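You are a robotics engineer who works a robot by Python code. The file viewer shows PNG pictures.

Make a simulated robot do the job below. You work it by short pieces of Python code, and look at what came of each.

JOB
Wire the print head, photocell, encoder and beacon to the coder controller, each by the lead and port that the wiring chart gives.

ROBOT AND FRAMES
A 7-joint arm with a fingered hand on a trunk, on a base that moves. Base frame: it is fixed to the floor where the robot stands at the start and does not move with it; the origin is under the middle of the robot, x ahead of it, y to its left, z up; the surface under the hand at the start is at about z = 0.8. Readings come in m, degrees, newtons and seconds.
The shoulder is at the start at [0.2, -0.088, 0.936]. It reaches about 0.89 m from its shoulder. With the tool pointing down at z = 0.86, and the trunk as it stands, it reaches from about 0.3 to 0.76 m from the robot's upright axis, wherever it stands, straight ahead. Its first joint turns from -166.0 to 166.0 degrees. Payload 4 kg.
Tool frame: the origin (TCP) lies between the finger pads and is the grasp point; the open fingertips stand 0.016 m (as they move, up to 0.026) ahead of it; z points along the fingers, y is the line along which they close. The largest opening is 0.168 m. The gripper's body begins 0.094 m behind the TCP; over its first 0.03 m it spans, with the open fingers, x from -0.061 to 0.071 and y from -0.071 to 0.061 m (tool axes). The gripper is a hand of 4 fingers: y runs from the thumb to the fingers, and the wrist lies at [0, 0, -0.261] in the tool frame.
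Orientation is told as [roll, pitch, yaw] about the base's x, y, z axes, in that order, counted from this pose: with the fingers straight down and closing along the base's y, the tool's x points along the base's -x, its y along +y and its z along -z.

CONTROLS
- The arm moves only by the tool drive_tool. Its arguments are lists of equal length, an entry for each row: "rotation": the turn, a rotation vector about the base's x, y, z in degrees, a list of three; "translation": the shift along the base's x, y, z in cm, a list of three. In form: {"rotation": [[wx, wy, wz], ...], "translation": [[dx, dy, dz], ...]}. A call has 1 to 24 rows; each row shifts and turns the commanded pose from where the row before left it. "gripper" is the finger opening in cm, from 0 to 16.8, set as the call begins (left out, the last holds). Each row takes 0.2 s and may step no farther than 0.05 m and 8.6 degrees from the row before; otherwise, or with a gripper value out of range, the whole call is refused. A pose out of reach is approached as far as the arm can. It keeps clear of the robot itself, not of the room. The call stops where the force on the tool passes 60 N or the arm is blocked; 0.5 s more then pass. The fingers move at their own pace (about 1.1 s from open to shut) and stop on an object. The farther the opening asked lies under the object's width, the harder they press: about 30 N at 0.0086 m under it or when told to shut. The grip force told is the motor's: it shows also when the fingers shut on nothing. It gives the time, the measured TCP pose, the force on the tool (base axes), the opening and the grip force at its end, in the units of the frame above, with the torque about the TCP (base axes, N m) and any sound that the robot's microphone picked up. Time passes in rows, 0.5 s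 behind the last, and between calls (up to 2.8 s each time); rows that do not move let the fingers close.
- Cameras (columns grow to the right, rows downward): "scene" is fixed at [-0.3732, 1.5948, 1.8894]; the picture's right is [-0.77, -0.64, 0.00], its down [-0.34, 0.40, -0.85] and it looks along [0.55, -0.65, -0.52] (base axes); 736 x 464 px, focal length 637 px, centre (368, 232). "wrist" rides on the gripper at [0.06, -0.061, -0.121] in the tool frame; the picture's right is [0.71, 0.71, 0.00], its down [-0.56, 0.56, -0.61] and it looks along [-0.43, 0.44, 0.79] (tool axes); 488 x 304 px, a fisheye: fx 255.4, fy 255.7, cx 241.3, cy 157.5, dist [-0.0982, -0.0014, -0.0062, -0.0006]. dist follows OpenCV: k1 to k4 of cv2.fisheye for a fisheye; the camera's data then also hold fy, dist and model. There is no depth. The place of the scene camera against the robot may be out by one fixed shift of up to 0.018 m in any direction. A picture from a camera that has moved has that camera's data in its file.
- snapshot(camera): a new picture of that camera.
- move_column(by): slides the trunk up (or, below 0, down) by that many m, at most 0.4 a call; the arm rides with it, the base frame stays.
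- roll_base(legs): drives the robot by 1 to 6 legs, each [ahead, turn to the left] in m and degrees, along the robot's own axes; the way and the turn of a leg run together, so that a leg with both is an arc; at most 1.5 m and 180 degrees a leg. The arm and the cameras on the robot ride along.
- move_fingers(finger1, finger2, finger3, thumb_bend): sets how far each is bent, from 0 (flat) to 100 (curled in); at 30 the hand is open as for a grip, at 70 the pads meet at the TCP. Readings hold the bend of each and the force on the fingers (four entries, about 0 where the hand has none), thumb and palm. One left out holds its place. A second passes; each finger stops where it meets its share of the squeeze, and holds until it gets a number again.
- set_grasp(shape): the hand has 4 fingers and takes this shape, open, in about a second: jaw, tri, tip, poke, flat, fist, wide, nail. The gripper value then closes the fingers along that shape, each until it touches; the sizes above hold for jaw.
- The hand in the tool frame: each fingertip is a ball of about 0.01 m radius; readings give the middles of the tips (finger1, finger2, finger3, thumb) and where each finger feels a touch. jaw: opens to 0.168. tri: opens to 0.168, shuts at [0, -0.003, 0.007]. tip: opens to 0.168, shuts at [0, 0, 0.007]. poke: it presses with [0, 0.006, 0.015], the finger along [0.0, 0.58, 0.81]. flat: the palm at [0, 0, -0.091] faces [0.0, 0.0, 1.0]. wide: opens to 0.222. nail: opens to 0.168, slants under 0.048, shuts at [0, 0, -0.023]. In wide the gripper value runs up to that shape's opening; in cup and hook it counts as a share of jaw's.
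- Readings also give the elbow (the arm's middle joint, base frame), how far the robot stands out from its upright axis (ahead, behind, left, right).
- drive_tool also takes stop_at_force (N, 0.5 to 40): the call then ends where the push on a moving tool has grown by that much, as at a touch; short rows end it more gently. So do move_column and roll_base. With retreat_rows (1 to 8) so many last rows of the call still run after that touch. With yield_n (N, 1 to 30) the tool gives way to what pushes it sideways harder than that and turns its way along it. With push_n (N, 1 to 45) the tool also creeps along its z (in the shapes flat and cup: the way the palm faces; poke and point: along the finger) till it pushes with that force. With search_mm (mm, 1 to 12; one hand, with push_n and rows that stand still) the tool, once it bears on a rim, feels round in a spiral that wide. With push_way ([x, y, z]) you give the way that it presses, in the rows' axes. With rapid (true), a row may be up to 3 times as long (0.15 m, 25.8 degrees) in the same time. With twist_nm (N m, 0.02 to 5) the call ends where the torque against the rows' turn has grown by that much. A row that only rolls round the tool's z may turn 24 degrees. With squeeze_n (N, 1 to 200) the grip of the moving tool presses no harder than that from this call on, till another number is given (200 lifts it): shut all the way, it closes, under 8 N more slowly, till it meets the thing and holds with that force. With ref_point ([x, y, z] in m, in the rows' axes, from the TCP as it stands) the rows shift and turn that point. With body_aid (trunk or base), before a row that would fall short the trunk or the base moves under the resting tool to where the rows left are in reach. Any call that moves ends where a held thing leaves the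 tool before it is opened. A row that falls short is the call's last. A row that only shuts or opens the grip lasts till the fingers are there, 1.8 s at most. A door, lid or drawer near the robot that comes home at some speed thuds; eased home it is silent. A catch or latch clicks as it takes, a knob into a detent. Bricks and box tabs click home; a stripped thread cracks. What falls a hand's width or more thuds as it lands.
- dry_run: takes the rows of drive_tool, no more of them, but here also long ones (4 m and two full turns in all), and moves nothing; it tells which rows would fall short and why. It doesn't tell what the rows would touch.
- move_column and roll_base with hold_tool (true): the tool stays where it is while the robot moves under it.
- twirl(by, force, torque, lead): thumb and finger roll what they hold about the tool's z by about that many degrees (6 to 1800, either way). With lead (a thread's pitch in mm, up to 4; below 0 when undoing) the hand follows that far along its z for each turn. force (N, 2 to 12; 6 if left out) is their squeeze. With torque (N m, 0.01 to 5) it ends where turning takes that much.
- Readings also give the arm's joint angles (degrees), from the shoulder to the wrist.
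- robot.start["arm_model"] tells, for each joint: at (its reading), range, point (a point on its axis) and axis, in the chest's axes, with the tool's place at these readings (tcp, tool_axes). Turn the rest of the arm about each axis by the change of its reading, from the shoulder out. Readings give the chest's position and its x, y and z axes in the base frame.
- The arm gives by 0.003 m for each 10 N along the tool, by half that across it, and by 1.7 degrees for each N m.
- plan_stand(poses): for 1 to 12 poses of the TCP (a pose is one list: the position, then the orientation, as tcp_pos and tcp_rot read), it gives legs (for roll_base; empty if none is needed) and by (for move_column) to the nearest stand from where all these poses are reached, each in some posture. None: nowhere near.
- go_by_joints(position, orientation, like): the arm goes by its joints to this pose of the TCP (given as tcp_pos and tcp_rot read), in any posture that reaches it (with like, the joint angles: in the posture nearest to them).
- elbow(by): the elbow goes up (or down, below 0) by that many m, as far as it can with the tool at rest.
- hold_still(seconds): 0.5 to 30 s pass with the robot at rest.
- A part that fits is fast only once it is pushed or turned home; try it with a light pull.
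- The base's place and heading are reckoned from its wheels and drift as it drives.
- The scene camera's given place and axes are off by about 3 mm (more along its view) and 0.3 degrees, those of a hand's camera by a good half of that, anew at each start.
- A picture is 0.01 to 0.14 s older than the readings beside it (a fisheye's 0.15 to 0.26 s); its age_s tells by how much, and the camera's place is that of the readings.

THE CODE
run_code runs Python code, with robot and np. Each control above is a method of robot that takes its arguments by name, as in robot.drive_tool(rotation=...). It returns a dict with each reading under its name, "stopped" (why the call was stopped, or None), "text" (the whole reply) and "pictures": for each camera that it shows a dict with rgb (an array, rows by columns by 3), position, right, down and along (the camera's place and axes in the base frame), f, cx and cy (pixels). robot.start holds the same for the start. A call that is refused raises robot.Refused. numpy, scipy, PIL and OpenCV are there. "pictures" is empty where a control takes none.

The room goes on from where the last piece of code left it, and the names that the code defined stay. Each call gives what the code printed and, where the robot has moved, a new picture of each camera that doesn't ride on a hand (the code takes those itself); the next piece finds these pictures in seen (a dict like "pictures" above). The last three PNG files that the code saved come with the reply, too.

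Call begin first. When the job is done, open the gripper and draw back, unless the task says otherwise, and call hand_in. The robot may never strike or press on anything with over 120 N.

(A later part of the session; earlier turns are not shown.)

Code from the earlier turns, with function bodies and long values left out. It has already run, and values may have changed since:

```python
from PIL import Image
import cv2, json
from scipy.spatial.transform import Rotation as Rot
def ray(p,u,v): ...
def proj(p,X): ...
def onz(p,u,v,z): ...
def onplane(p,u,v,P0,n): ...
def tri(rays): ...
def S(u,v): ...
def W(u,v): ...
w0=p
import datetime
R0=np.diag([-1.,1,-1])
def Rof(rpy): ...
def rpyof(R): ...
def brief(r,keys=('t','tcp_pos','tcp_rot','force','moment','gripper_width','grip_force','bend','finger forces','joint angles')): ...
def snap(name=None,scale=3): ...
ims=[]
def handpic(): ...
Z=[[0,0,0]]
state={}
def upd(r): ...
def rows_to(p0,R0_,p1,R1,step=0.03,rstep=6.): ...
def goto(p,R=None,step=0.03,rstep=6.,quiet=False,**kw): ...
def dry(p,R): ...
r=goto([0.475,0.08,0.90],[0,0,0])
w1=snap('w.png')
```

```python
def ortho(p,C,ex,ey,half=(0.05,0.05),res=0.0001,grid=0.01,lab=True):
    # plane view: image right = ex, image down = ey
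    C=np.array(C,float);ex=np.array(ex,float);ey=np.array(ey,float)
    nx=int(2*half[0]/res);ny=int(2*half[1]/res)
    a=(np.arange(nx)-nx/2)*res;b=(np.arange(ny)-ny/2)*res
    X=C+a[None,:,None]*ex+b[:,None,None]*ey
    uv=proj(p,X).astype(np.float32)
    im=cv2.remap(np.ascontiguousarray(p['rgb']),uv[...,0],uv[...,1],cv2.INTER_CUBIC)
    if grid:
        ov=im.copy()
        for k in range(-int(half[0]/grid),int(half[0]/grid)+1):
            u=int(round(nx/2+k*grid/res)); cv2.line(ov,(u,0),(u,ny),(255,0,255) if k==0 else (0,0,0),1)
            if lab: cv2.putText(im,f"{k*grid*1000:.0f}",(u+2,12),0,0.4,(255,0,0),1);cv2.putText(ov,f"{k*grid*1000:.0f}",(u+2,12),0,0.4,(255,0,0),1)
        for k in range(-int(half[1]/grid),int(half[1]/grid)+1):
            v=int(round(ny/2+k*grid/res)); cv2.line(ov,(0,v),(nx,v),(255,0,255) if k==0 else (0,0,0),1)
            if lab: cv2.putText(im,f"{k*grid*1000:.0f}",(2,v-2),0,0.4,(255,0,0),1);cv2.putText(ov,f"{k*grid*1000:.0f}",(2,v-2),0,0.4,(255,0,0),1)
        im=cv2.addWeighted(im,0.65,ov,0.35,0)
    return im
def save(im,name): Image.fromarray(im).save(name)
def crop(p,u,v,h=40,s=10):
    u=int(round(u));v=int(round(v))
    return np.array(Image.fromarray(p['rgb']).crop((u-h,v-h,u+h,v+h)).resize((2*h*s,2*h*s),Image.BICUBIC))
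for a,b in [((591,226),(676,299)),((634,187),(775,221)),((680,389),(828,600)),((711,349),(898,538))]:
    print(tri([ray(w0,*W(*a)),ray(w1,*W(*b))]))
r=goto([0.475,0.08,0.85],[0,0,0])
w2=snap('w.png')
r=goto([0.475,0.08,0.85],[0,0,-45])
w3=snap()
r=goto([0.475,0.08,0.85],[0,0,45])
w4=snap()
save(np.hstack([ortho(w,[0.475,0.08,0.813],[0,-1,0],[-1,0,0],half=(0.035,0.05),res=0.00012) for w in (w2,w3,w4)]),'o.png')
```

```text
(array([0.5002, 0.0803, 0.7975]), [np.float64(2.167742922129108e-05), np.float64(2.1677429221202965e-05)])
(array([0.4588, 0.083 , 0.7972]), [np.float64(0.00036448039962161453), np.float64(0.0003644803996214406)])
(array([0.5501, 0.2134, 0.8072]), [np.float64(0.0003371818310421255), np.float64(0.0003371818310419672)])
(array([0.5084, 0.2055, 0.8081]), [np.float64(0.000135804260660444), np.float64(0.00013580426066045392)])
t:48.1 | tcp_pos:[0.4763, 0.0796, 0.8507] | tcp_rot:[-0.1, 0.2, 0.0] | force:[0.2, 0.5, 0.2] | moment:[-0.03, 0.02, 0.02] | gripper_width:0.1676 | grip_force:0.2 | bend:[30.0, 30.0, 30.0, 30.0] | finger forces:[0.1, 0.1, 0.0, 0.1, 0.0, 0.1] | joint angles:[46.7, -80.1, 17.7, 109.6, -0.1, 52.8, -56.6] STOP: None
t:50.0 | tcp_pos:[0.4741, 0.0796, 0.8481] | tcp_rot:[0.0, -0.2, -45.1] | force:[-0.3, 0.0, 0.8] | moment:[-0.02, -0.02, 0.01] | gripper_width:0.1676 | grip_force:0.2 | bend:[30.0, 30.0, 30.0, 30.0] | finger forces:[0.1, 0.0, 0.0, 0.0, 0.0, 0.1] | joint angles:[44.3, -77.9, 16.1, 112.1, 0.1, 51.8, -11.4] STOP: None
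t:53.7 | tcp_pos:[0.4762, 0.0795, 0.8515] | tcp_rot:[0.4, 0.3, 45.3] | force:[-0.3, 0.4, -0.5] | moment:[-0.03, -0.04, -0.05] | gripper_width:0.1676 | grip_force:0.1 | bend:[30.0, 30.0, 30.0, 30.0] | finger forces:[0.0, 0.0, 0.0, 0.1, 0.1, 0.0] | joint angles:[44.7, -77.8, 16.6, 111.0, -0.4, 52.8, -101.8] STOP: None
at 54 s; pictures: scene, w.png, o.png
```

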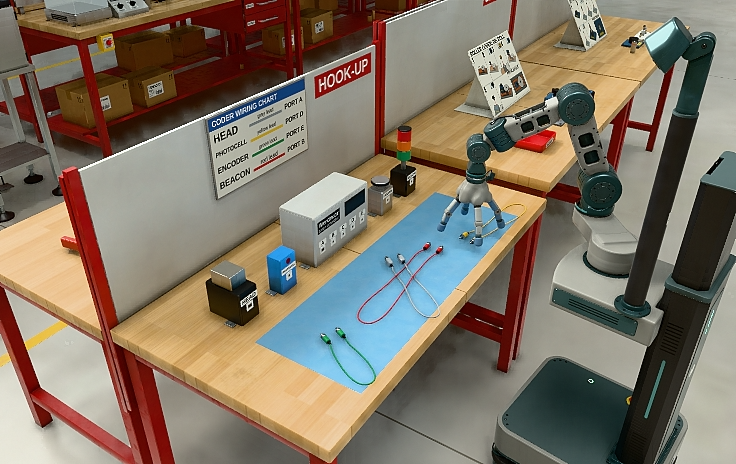

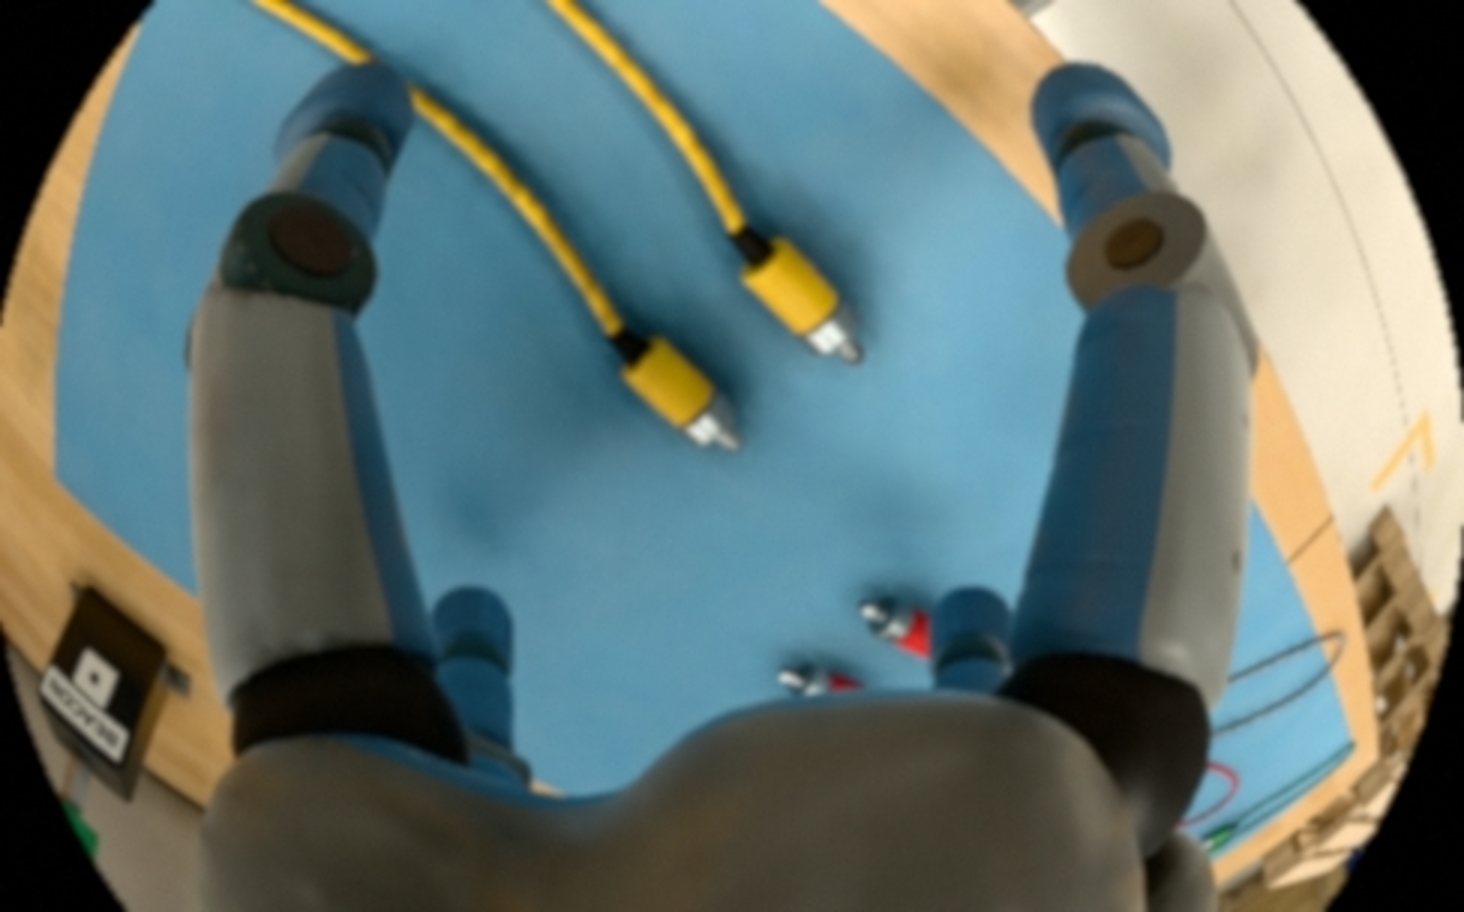

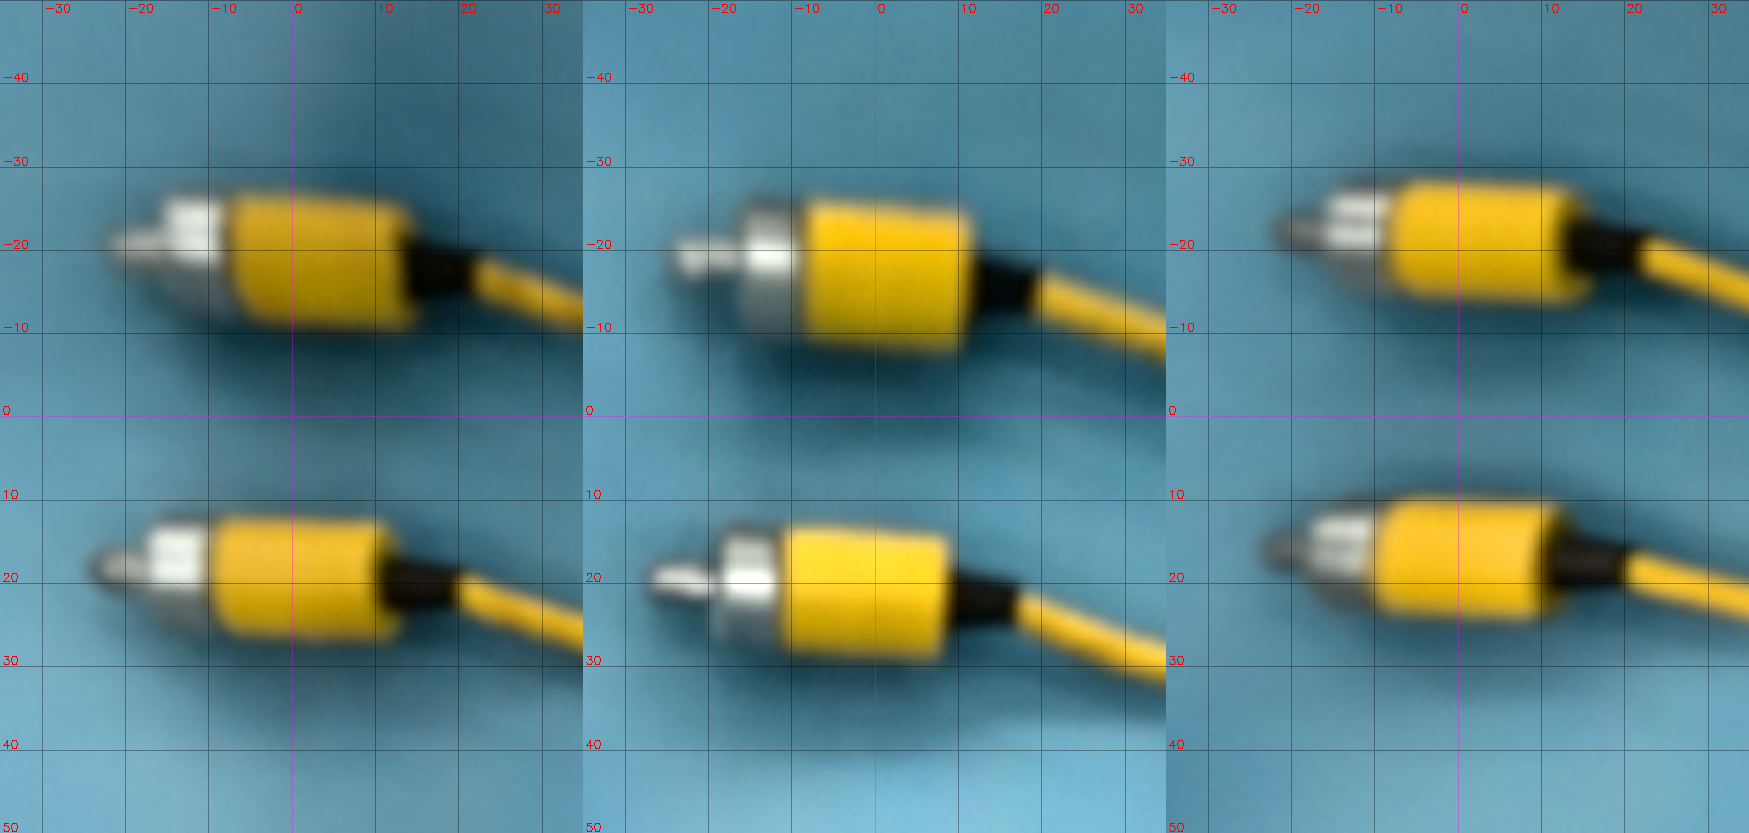

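```python
def Rz(a): return Rot.from_euler('z',a,degrees=True).as_matrix()
def Ry(a): return Rot.from_euler('y',a,degrees=True).as_matrix()
def Rx(a): return Rot.from_euler('x',a,degrees=True).as_matrix()
def RH(az,th,spin=-45): return Rz(az)@Ry(-th)@Rz(spin)@R0
def upright(p,C,f=700,size=(900,700)):
    # virtual pinhole view toward point C, upright
    a=np.array(C)-p['position'];a/=np.linalg.norm(a)
    r=np.cross(a,[0,0,1]);r/=np.linalg.norm(r);d=np.cross(a,r)
    u=(np.arange(size[0])-size[0]/2)/f;v=(np.arange(size[1])-size[1]/2)/f
    X=p['position']+a+u[None,:,None]*r+v[:,None,None]*d
    uv=proj(p,X).astype(np.float32)
    return cv2.remap(np.ascontiguousarray(p['rgb']),uv[...,0],uv[...,1],cv2.INTER_CUBIC)
goto([0.5,0.15,0.96],RH(6.6,0))
print(dry([0.64,0.29,0.90],RH(6.6,40)))
r=goto([0.62,0.29,0.92],RH(6.6,40))
print(r['elbow'],r['chest position'])
w5=snap('w.png')
save(upright(w5,[0.765,0.32,0.86],f=1200),'o.png')
```

```text
t:56.8 | tcp_pos:[0.4982, 0.1492, 0.9589] | tcp_rot:[-0.5, -0.1, -39.0] | force:[-0.4, -0.3, 0.3] | moment:[0.01, 0.0, -0.01] | gripper_width:0.1676 | grip_force:0.1 | bend:[30.0, 30.0, 30.0, 30.0] | finger forces:[0.0, 0.0, 0.0, 0.0, 0.0, 0.0] | joint angles:[31.8, -70.5, 13.7, 92.4, 0.6, 74.3, -12.9] STOP: None
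every row is in reach
fingertips at the last pose, as now bent (base frame): [[0.588, 0.35, 0.852], [0.688, 0.362, 0.937], [0.704, 0.231, 0.938], [0.603, 0.219, 0.852]]
t:58.7 | tcp_pos:[0.6206, 0.2901, 0.9204] | tcp_rot:[30.6, -27.4, -45.6] | force:[-0.1, -0.7, -0.2] | moment:[-0.02, -0.02, -0.01] | gripper_width:0.1676 | grip_force:0.0 | bend:[30.0, 30.0, 30.0, 30.0] | finger forces:[0.0, 0.0, 0.0, 0.0, 0.0, 0.1] | joint angles:[21.4, -81.6, 28.1, 93.3, 35.7, 27.0, -17.3] STOP: None
[0.2901, 0.0767, 1.2316] [0.0003, 0.0005, 1.0167]
at 59 s; pictures: scene, w.png, o.png
```

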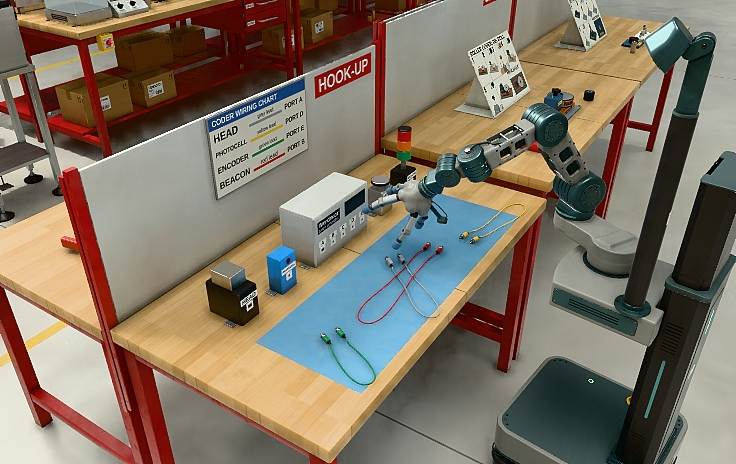

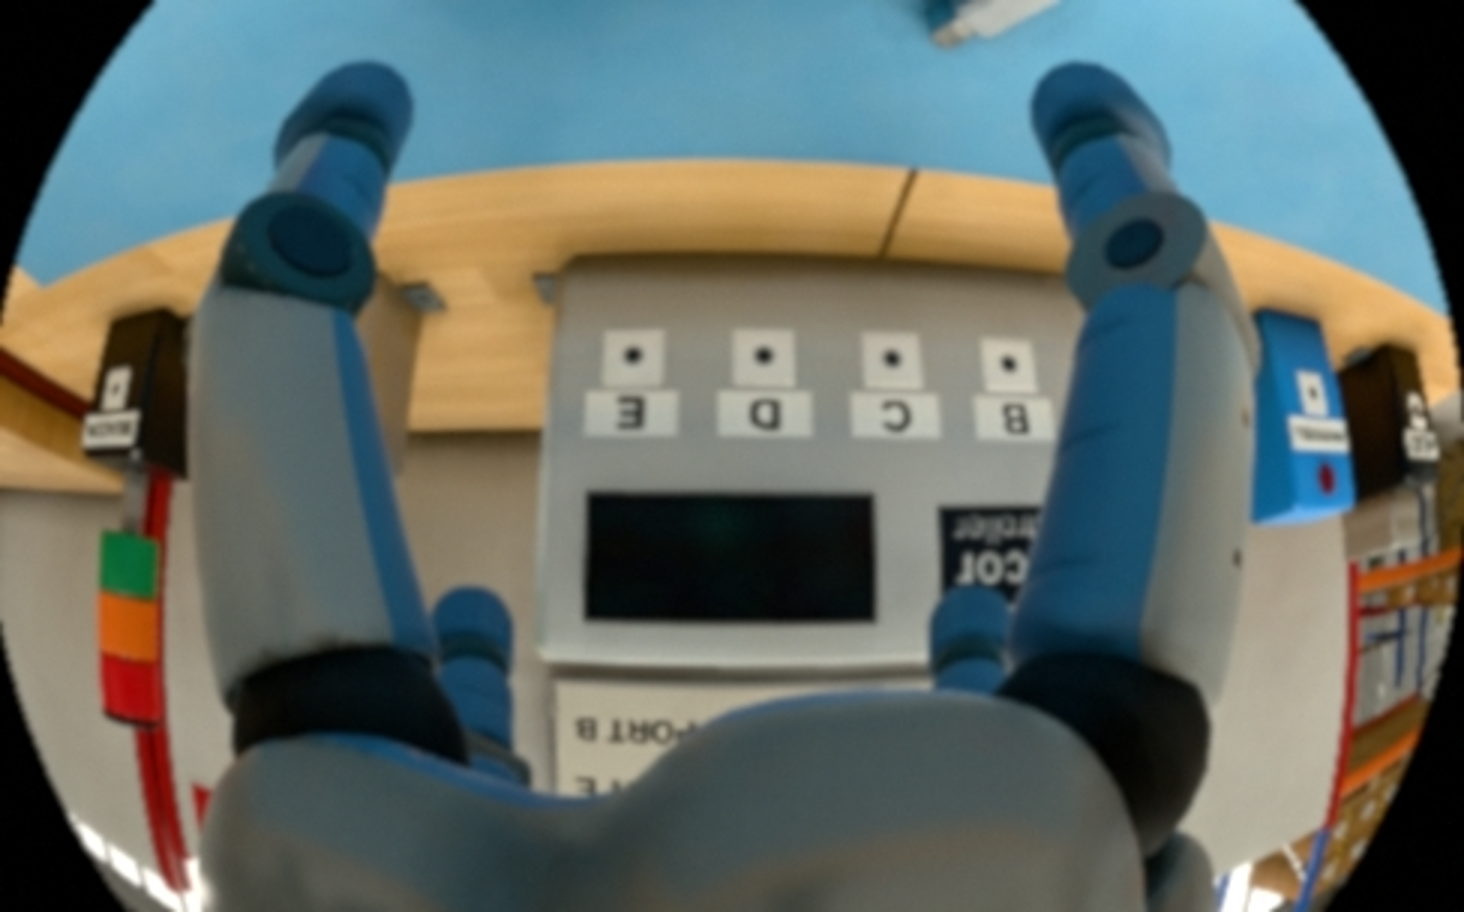

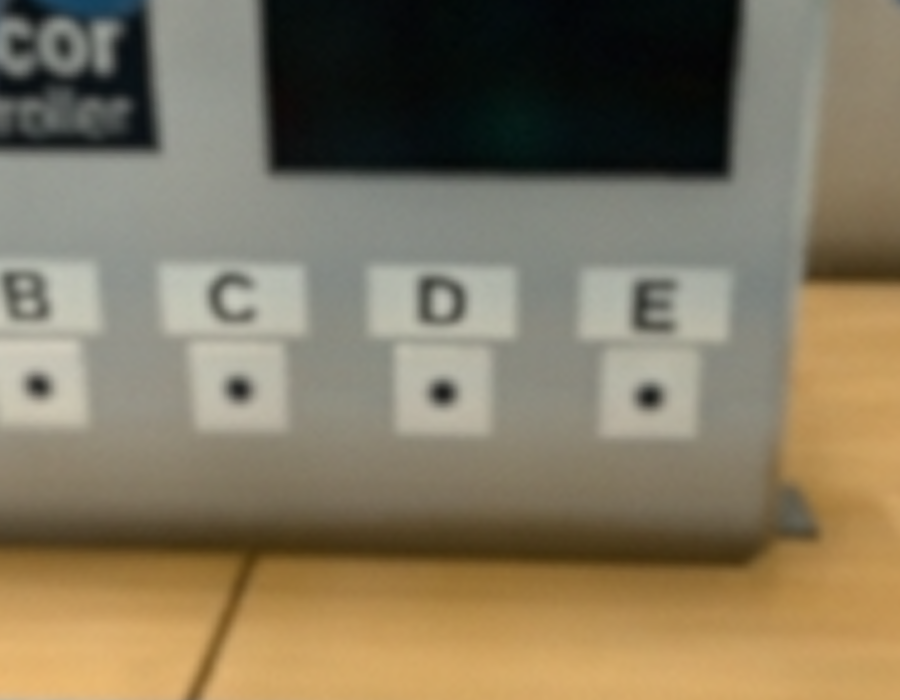

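```python
r=goto([0.66,0.40,0.89],RH(6.6,35)); w6=snap()
r=goto([0.68,0.33,0.89],RH(6.6,20)); w7=snap()
r=goto([0.62,0.33,1.0],RH(6.6,30))
r=goto([0.70,0.40,1.12],RH(6.6,45)); w8=snap()
save(upright(w8,[1.04,0.45,1.08],f=900,size=(1100,800)),'chart.png')
nb=np.array([np.cos(np.radians(6.6)),np.sin(np.radians(6.6)),0]);tb=np.array([-nb[1],nb[0],0])
save(np.vstack([ortho(w,[0.76,0.37,0.86],-tb,[0,0,-1],half=(0.15,0.035),res=0.0002) for w in (w5,w6,w7)]),'o.png')
```

```text
t:60.1 | tcp_pos:[0.6596, 0.399, 0.8906] | tcp_rot:[26.3, -23.8, -44.3] | force:[0.5, -0.3, 0.5] | moment:[-0.03, 0.01, 0.04] | gripper_width:0.1676 | grip_force:0.1 | bend:[30.0, 30.0, 30.0, 30.0] | finger forces:[0.0, 0.0, 0.0, 0.1, 0.0, 0.1] | joint angles:[0.3, -58.7, 45.3, 67.5, 35.1, 38.2, -22.1] STOP: None
t:61.1 | tcp_pos:[0.6789, 0.3331, 0.8883] | tcp_rot:[14.4, -13.9, -39.7] | force:[-5.1, -0.4, 1.5] | moment:[-0.01, -0.19, -0.07] | gripper_width:0.1676 | grip_force:0.0 | bend:[30.0, 30.0, 31.0, 30.0] | finger forces:[0.0, 1.7, 3.0, 0.0, 0.0, 0.0] | joint angles:[2.1, -47.1, 44.6, 61.7, 21.8, 55.8, -27.0] STOP: None
t:62.7 | tcp_pos:[0.6216, 0.3279, 1.0008] | tcp_rot:[22.4, -20.7, -43.1] | force:[-1.2, 0.1, -0.1] | moment:[-0.01, -0.01, -0.04] | gripper_width:0.1676 | grip_force:0.1 | bend:[30.0, 30.0, 30.0, 30.0] | finger forces:[0.1, 0.0, 0.0, 0.0, 0.0, 0.1] | joint angles:[3.8, -61.0, 25.7, 74.2, 40.3, 52.9, -31.8] STOP: None
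t:64.5 | tcp_pos:[0.701, 0.4005, 1.1181] | tcp_rot:[35.2, -30.0, -47.8] | force:[0.7, 0.3, 0.5] | moment:[0.0, -0.02, 0.0] | gripper_width:0.1676 | grip_force:0.1 | bend:[30.0, 30.0, 30.0, 30.0] | finger forces:[0.0, 0.0, 0.0, 0.1, 0.0, 0.0] | joint angles:[-37.1, -11.7, 37.9, 36.4, 56.3, 55.5, -63.6] STOP: None
at 64 s; pictures: scene, chart.png, o.png
```

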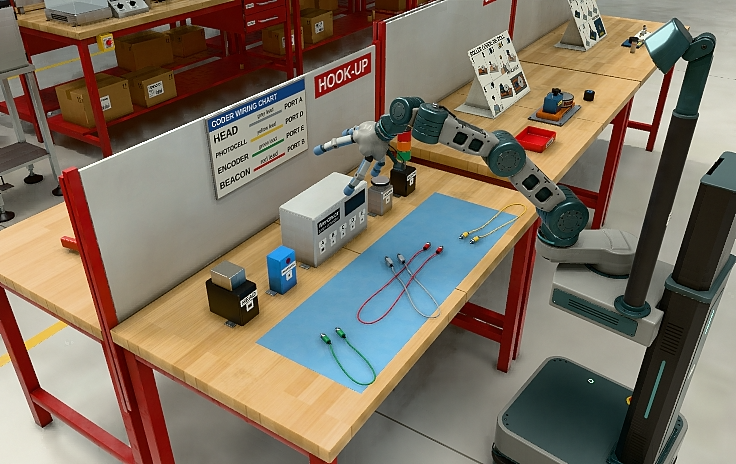

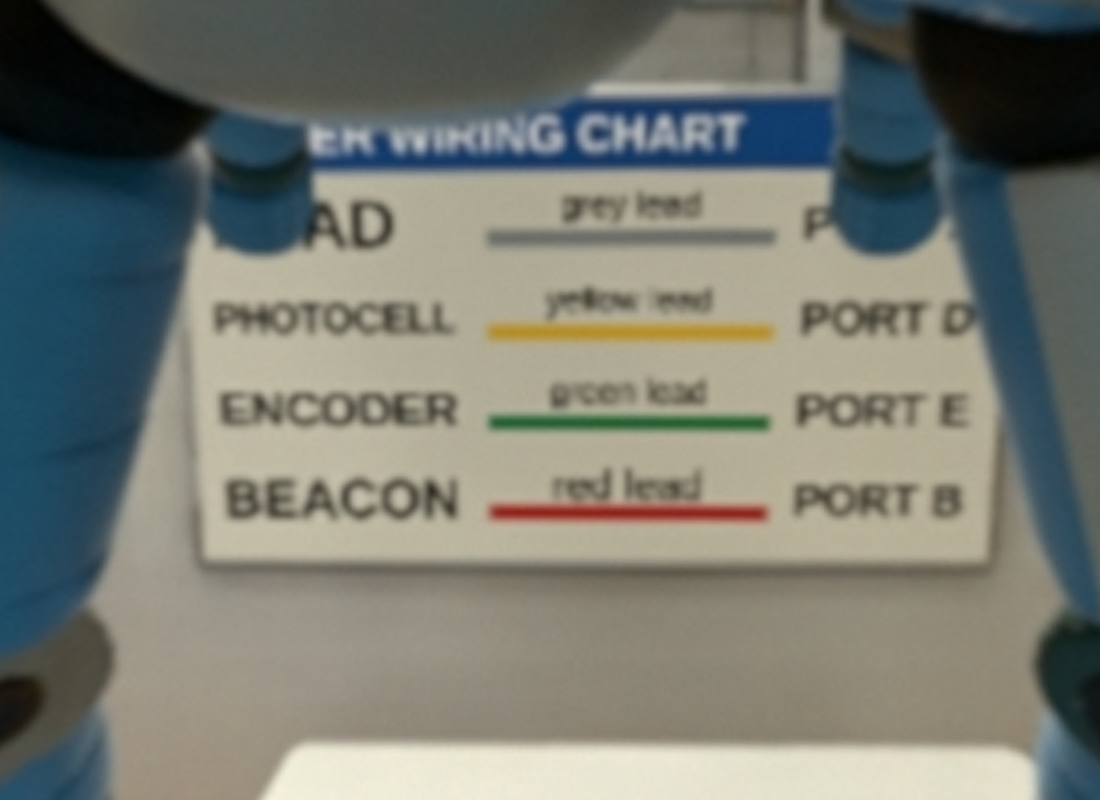

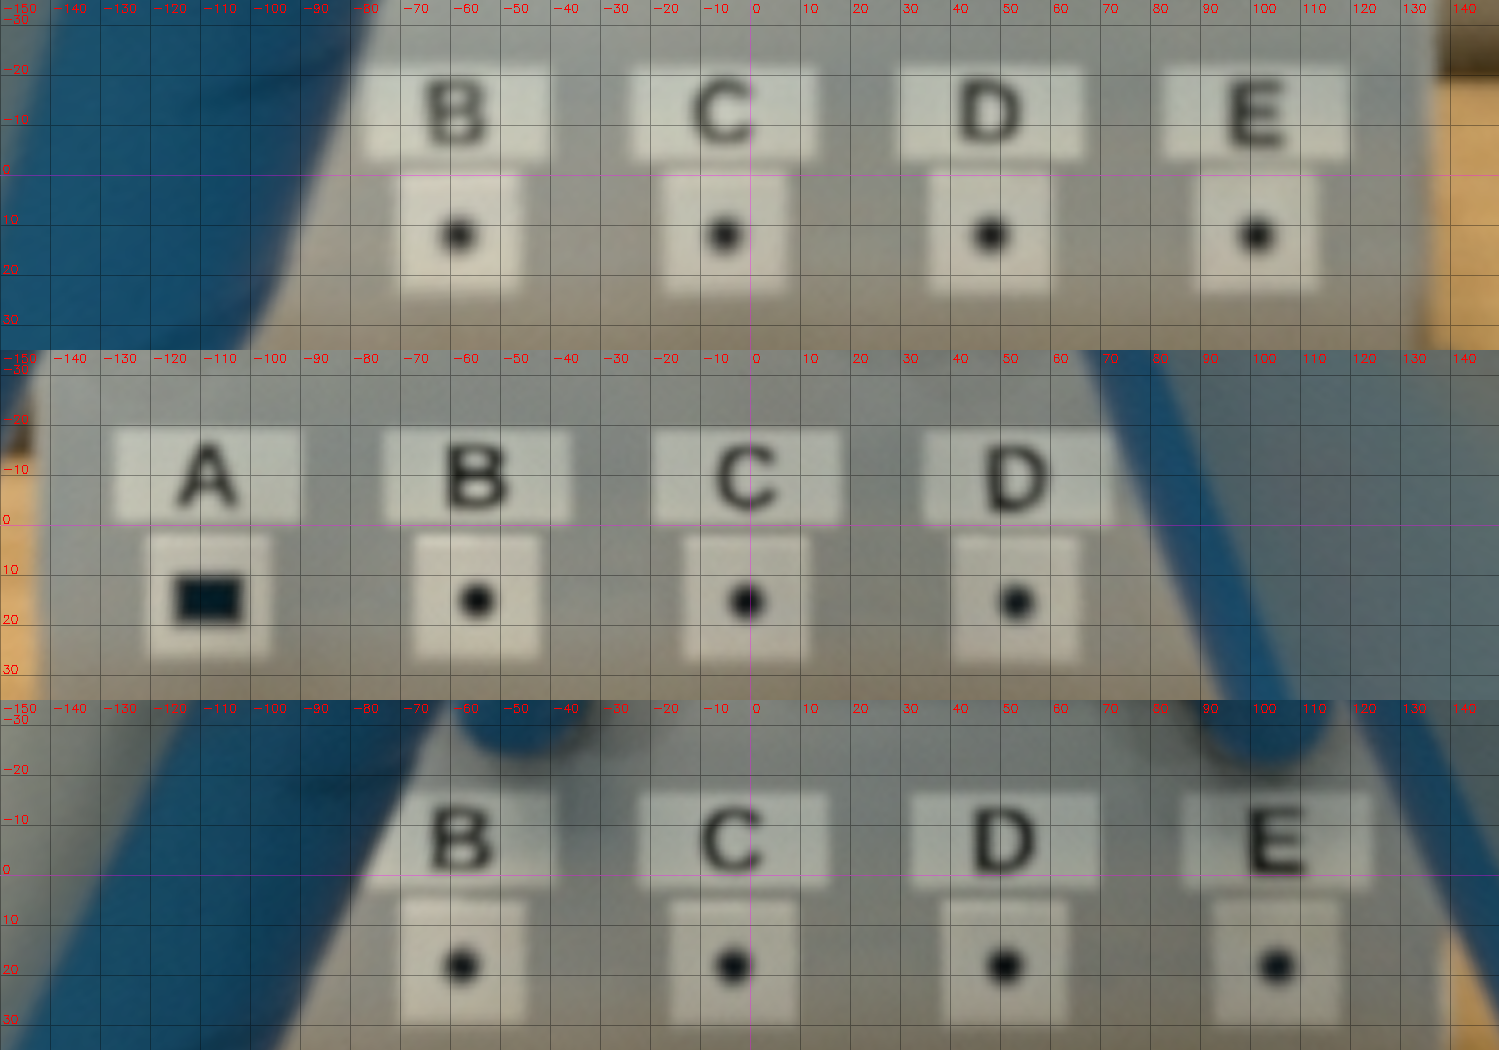

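```python
C=np.array([0.76,0.37,0.86])
def orth_pt(C,ex,ey,a,b): return np.array(C)+a/1000*np.array(ex)+b/1000*np.array(ey)
def blob(p,X,h=6):
    u,v=proj(p,X); u0=int(round(u));v0=int(round(v))
    g=p['rgb'][v0-h:v0+h+1,u0-h:u0+h+1].astype(float).mean(2)
    bg=np.percentile(g,75); wgt=np.clip(bg-g-0.3*(bg-g.min()),0,None)
    yy,xx=np.mgrid[-h:h+1,-h:h+1]
    return u0+(wgt*xx).sum()/wgt.sum(), v0+(wgt*yy).sum()/wgt.sum()
obs={'B':[(w5,-58,12),(w6,-54.5,15),(w7,-58,18)],'C':[(w5,-5,12),(w6,-0.5,15),(w7,-3,18)],'D':[(w5,48,12),(w6,53,15),(w7,51,18)],'E':[(w5,101,12),(w7,105,18)]}
for k,v in obs.items():
    print(k,tri([ray(w,*blob(w,orth_pt(C,-tb,[0,0,-1],a,b))) for w,a,b in v]))
goto([0.56,0.33,1.02],RH(40,10))
r=goto([0.575,0.335,0.86],RH(40,0)); w9=snap('w.png')
r=goto([0.575,0.335,0.86],RH(-30,0)); w10=snap()
save(np.hstack([ortho(w,[0.58,0.34,0.806],[0,-1,0],[-1,0,0],half=(0.05,0.06),res=0.00013) for w in (w9,w10)]),'o.png')
```

```text
B (array([0.7416, 0.4213, 0.8508]), [np.float64(0.0017769121325056057), np.float64(0.0010975192562400413), np.float64(0.0012449849395225843)])
C (array([0.7475, 0.3706, 0.8507]), [np.float64(0.0018422381248570604), np.float64(0.0012084757167069562), np.float64(0.001212827018963853)])
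D (array([0.7533, 0.32  , 0.8507]), [np.float64(0.001876079928687809), np.float64(0.001316437280378977), np.float64(0.0010767495228022556)])
E (array([0.7516, 0.2699, 0.855 ]), [np.float64(0.0006254624278972156), np.float64(0.0006254624278972271)])
t:66.6 | tcp_pos:[0.5605, 0.3296, 1.0206] | tcp_rot:[7.2, -7.4, -5.3] | force:[0.5, 0.1, 0.8] | moment:[-0.04, -0.01, 0.0] | gripper_width:0.1676 | grip_force:0.1 | bend:[30.0, 30.0, 30.0, 30.0] | finger forces:[0.0, 0.0, 0.0, 0.0, 0.1, 0.0] | joint angles:[10.4, -63.9, 34.6, 48.7, 37.5, 85.8, -69.2] STOP: None
t:68.3 | tcp_pos:[0.5745, 0.3351, 0.8601] | tcp_rot:[-0.4, 0.3, -5.0] | force:[-0.8, -0.1, 0.4] | moment:[-0.02, -0.02, -0.01] | gripper_width:0.1676 | grip_force:0.1 | bend:[30.0, 30.0, 30.0, 30.0] | finger forces:[0.0, 0.0, 0.0, 0.1, 0.0, 0.0] | joint angles:[17.8, -69.9, 64.6, 25.7, 36.7, 90.0, -69.4] STOP: None
t:71.0 | tcp_pos:[0.5746, 0.3356, 0.8604] | tcp_rot:[0.2, -0.1, -75.3] | force:[-0.2, 0.8, -0.2] | moment:[0.0, 0.01, -0.04] | gripper_width:0.1676 | grip_force:0.2 | bend:[30.0, 30.0, 30.0, 30.0] | finger forces:[0.1, 0.1, 0.1, 0.0, 0.0, 0.1] | joint angles:[7.6, -61.0, 64.9, 25.1, 66.2, 89.8, -27.3] STOP: None
at 71 s; pictures: scene, w.png, o.png
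```

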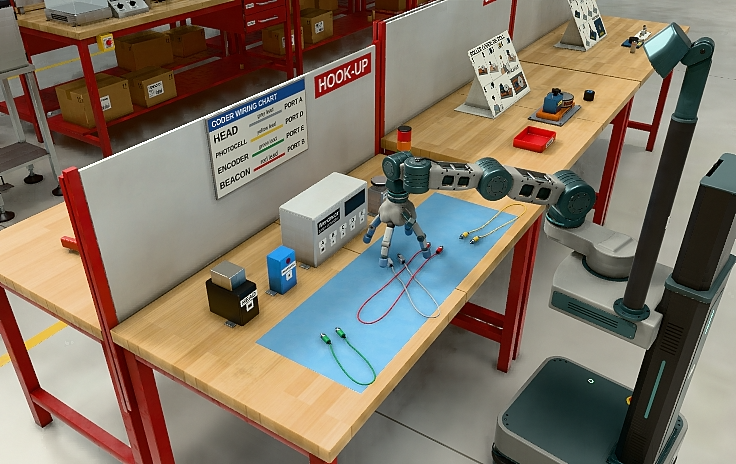

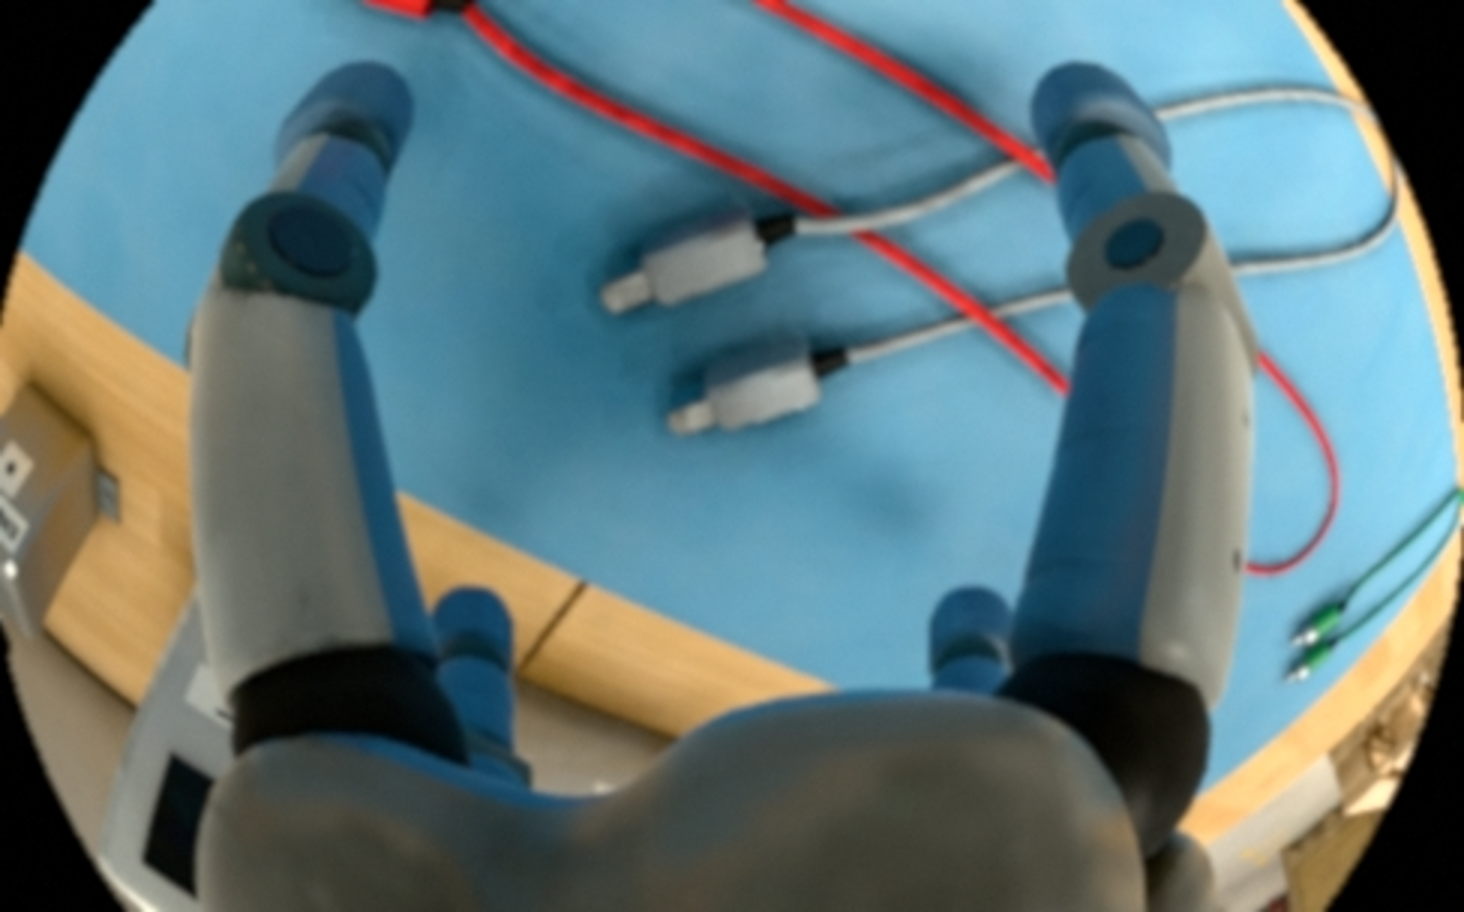

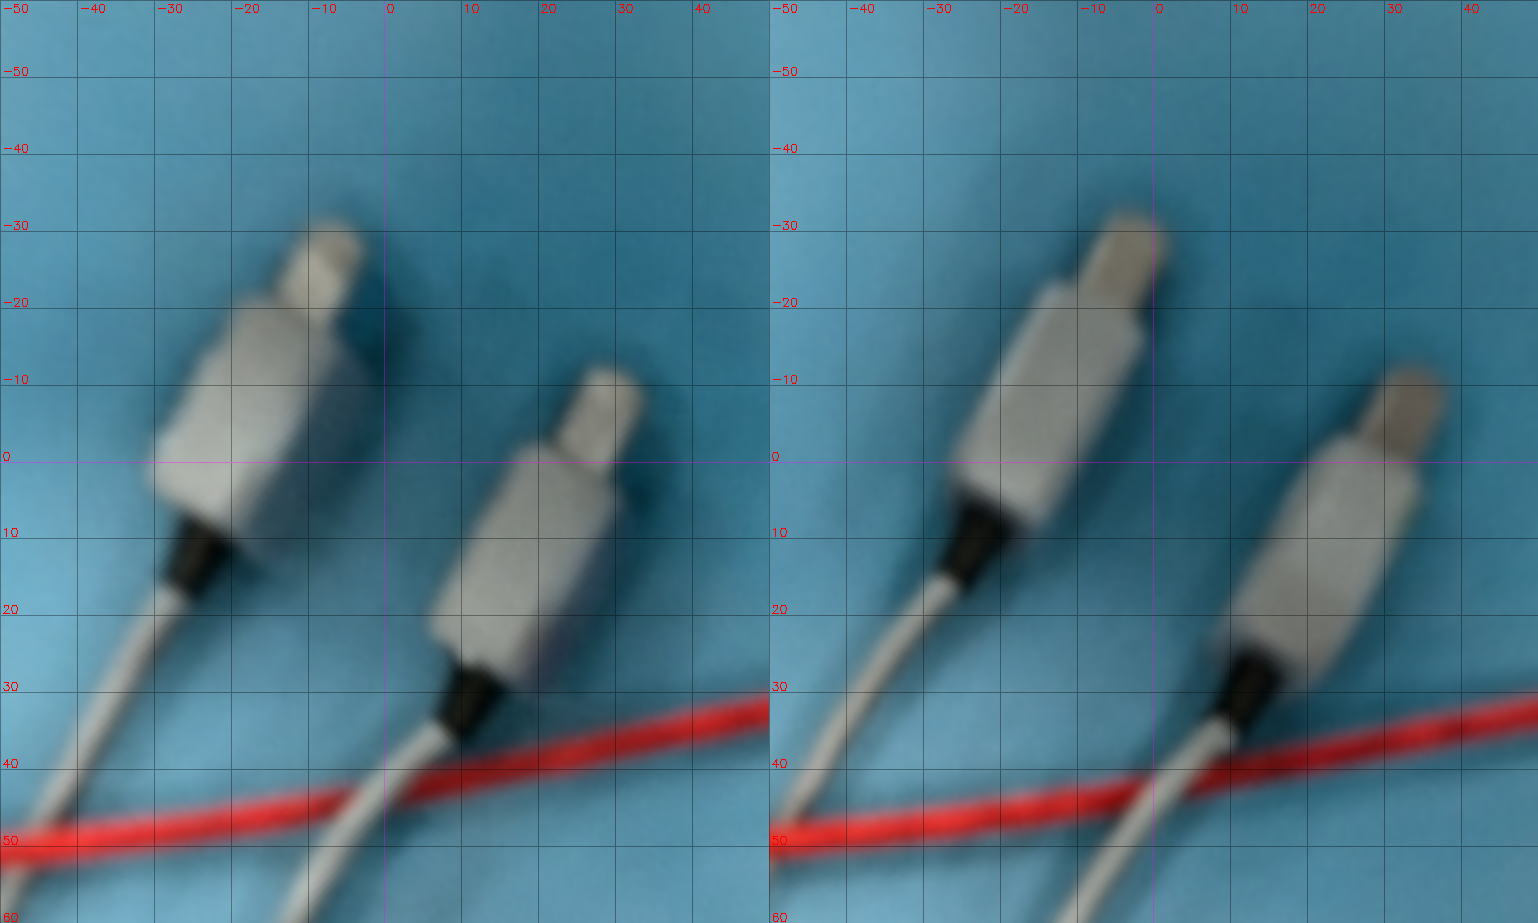

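```python
r=goto([0.54,0.33,0.90],RH(20,0)); 
print(r['text'])
r=upd(robot.elbow(by=0.15)); brief(r); print(r['elbow'],r['chest position'])
r=goto([0.53,0.40,0.87],RH(40,0)); w11=snap()
print(dry([0.60,0.35,0.875],RH(65,35)))
r=goto([0.585,0.34,0.875],RH(65,35)); w12=snap('w.png')
save(upright(w12,[0.58,0.34,0.806],f=2200,size=(1200,800)),'o.png')
save(ortho(w11,[0.50,0.40,0.803],[0,-1,0],[-1,0,0],half=(0.1,0.08),res=0.0002,grid=0.02),'o2.png')
```

```text
t:73.3 | tcp_pos:[0.5387, 0.3297, 0.8998] | tcp_rot:[0.0, -0.1, -24.9] | force:[0.1, -0.4, 0.2] | moment:[0.0, -0.06, -0.01] | gripper_width:0.1676 | grip_force:0.0 | bend:[30.0, 30.0, 30.0, 30.0] | finger forces:[0.1, 0.0, 0.0, 0.1, 0.0, 0.0] | joint angles:[19.4, -75.6, 55.6, 34.5, 46.6, 89.8, -55.4] STOP: None
t: 73.3
tcp_pos: [0.5387, 0.3297, 0.8998]
tcp_rot: [0.0, -0.1, -24.9]
force: [0.1, -0.4, 0.2]
moment: [0.0, -0.06, -0.01]
gripper_width: 0.1676
grip_force: 0.0
shape: jaw
bend: [30.0, 30.0, 30.0, 30.0]
finger forces: [0.1, 0.0, 0.0, 0.1, 0.0, 0.0]
fingertips: [[0.0929, 0.0008, 0.0071], [0.0003, 0.0942, 0.0064], [-0.0939, -0.0002, 0.0064], [-0.0004, -0.0944, 0.0072]]
joint angles: [19.4, -75.6, 55.6, 34.5, 46.6, 89.8, -55.4]
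elbow: [0.347, 0.1438, 1.1262]
joints allow a turn about the tool's z of: [260.0, -230.0]
trunk travel left (down, up): [-0.498, 0.092]
robot x, y, heading: [0.0004, 0.0005, -0.1]
stands out: [0.64, 0.255, 0.43, 0.267]
chest position: [0.0006, 0.0015, 1.0067]
chest axes: [[1.0, 0.0, -0.0001], [0.0, 1.0, -0.0003], [0.0001, 0.0003, 1.0]]
t:75.9 | tcp_pos:[0.5389, 0.3293, 0.9001] | tcp_rot:[0.1, 0.0, -24.9] | force:[0.5, 0.2, 0.2] | moment:[-0.01, 0.01, 0.0] | gripper_width:0.1676 | grip_force:0.1 | bend:[30.0, 30.0, 30.0, 30.0] | finger forces:[0.0, 0.0, 0.1, 0.0, 0.1, 0.0] | joint angles:[-21.2, -18.4, 24.7, 86.4, 0.1, 68.8, -25.5] STOP: None
[0.3229, 0.1489, 1.2312] [-0.0002, 0.0006, 1.0074]
t:77.8 | tcp_pos:[0.5328, 0.4009, 0.8699] | tcp_rot:[-0.2, 0.0, -4.9] | force:[0.4, -0.5, 0.3] | moment:[0.0, 0.02, 0.0] | gripper_width:0.1676 | grip_force:0.1 | bend:[30.0, 30.0, 30.0, 30.0] | finger forces:[0.0, 0.0, 0.0, 0.1, 0.1, 0.0] | joint angles:[-25.2, -20.6, 35.7, 76.6, 0.3, 67.7, -39.5] STOP: None
every row is in reach
fingertips at the last pose, as now bent (base frame): [[0.518, 0.332, 0.831], [0.563, 0.43, 0.908], [0.683, 0.374, 0.907], [0.637, 0.276, 0.831]]
t:79.8 | tcp_pos:[0.5838, 0.3411, 0.8741] | tcp_rot:[26.3, -24.3, 14.6] | force:[-0.7, 0.3, -0.3] | moment:[-0.01, -0.01, 0.01] | gripper_width:0.1676 | grip_force:0.1 | bend:[30.0, 30.0, 30.0, 30.0] | finger forces:[0.0, 0.1, 0.0, 0.0, 0.0, 0.0] | joint angles:[-0.9, -29.5, 19.5, 112.5, -19.9, 16.8, -68.7] STOP: None
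at 80 s; pictures: scene, w.png, o.png, o2.png
```

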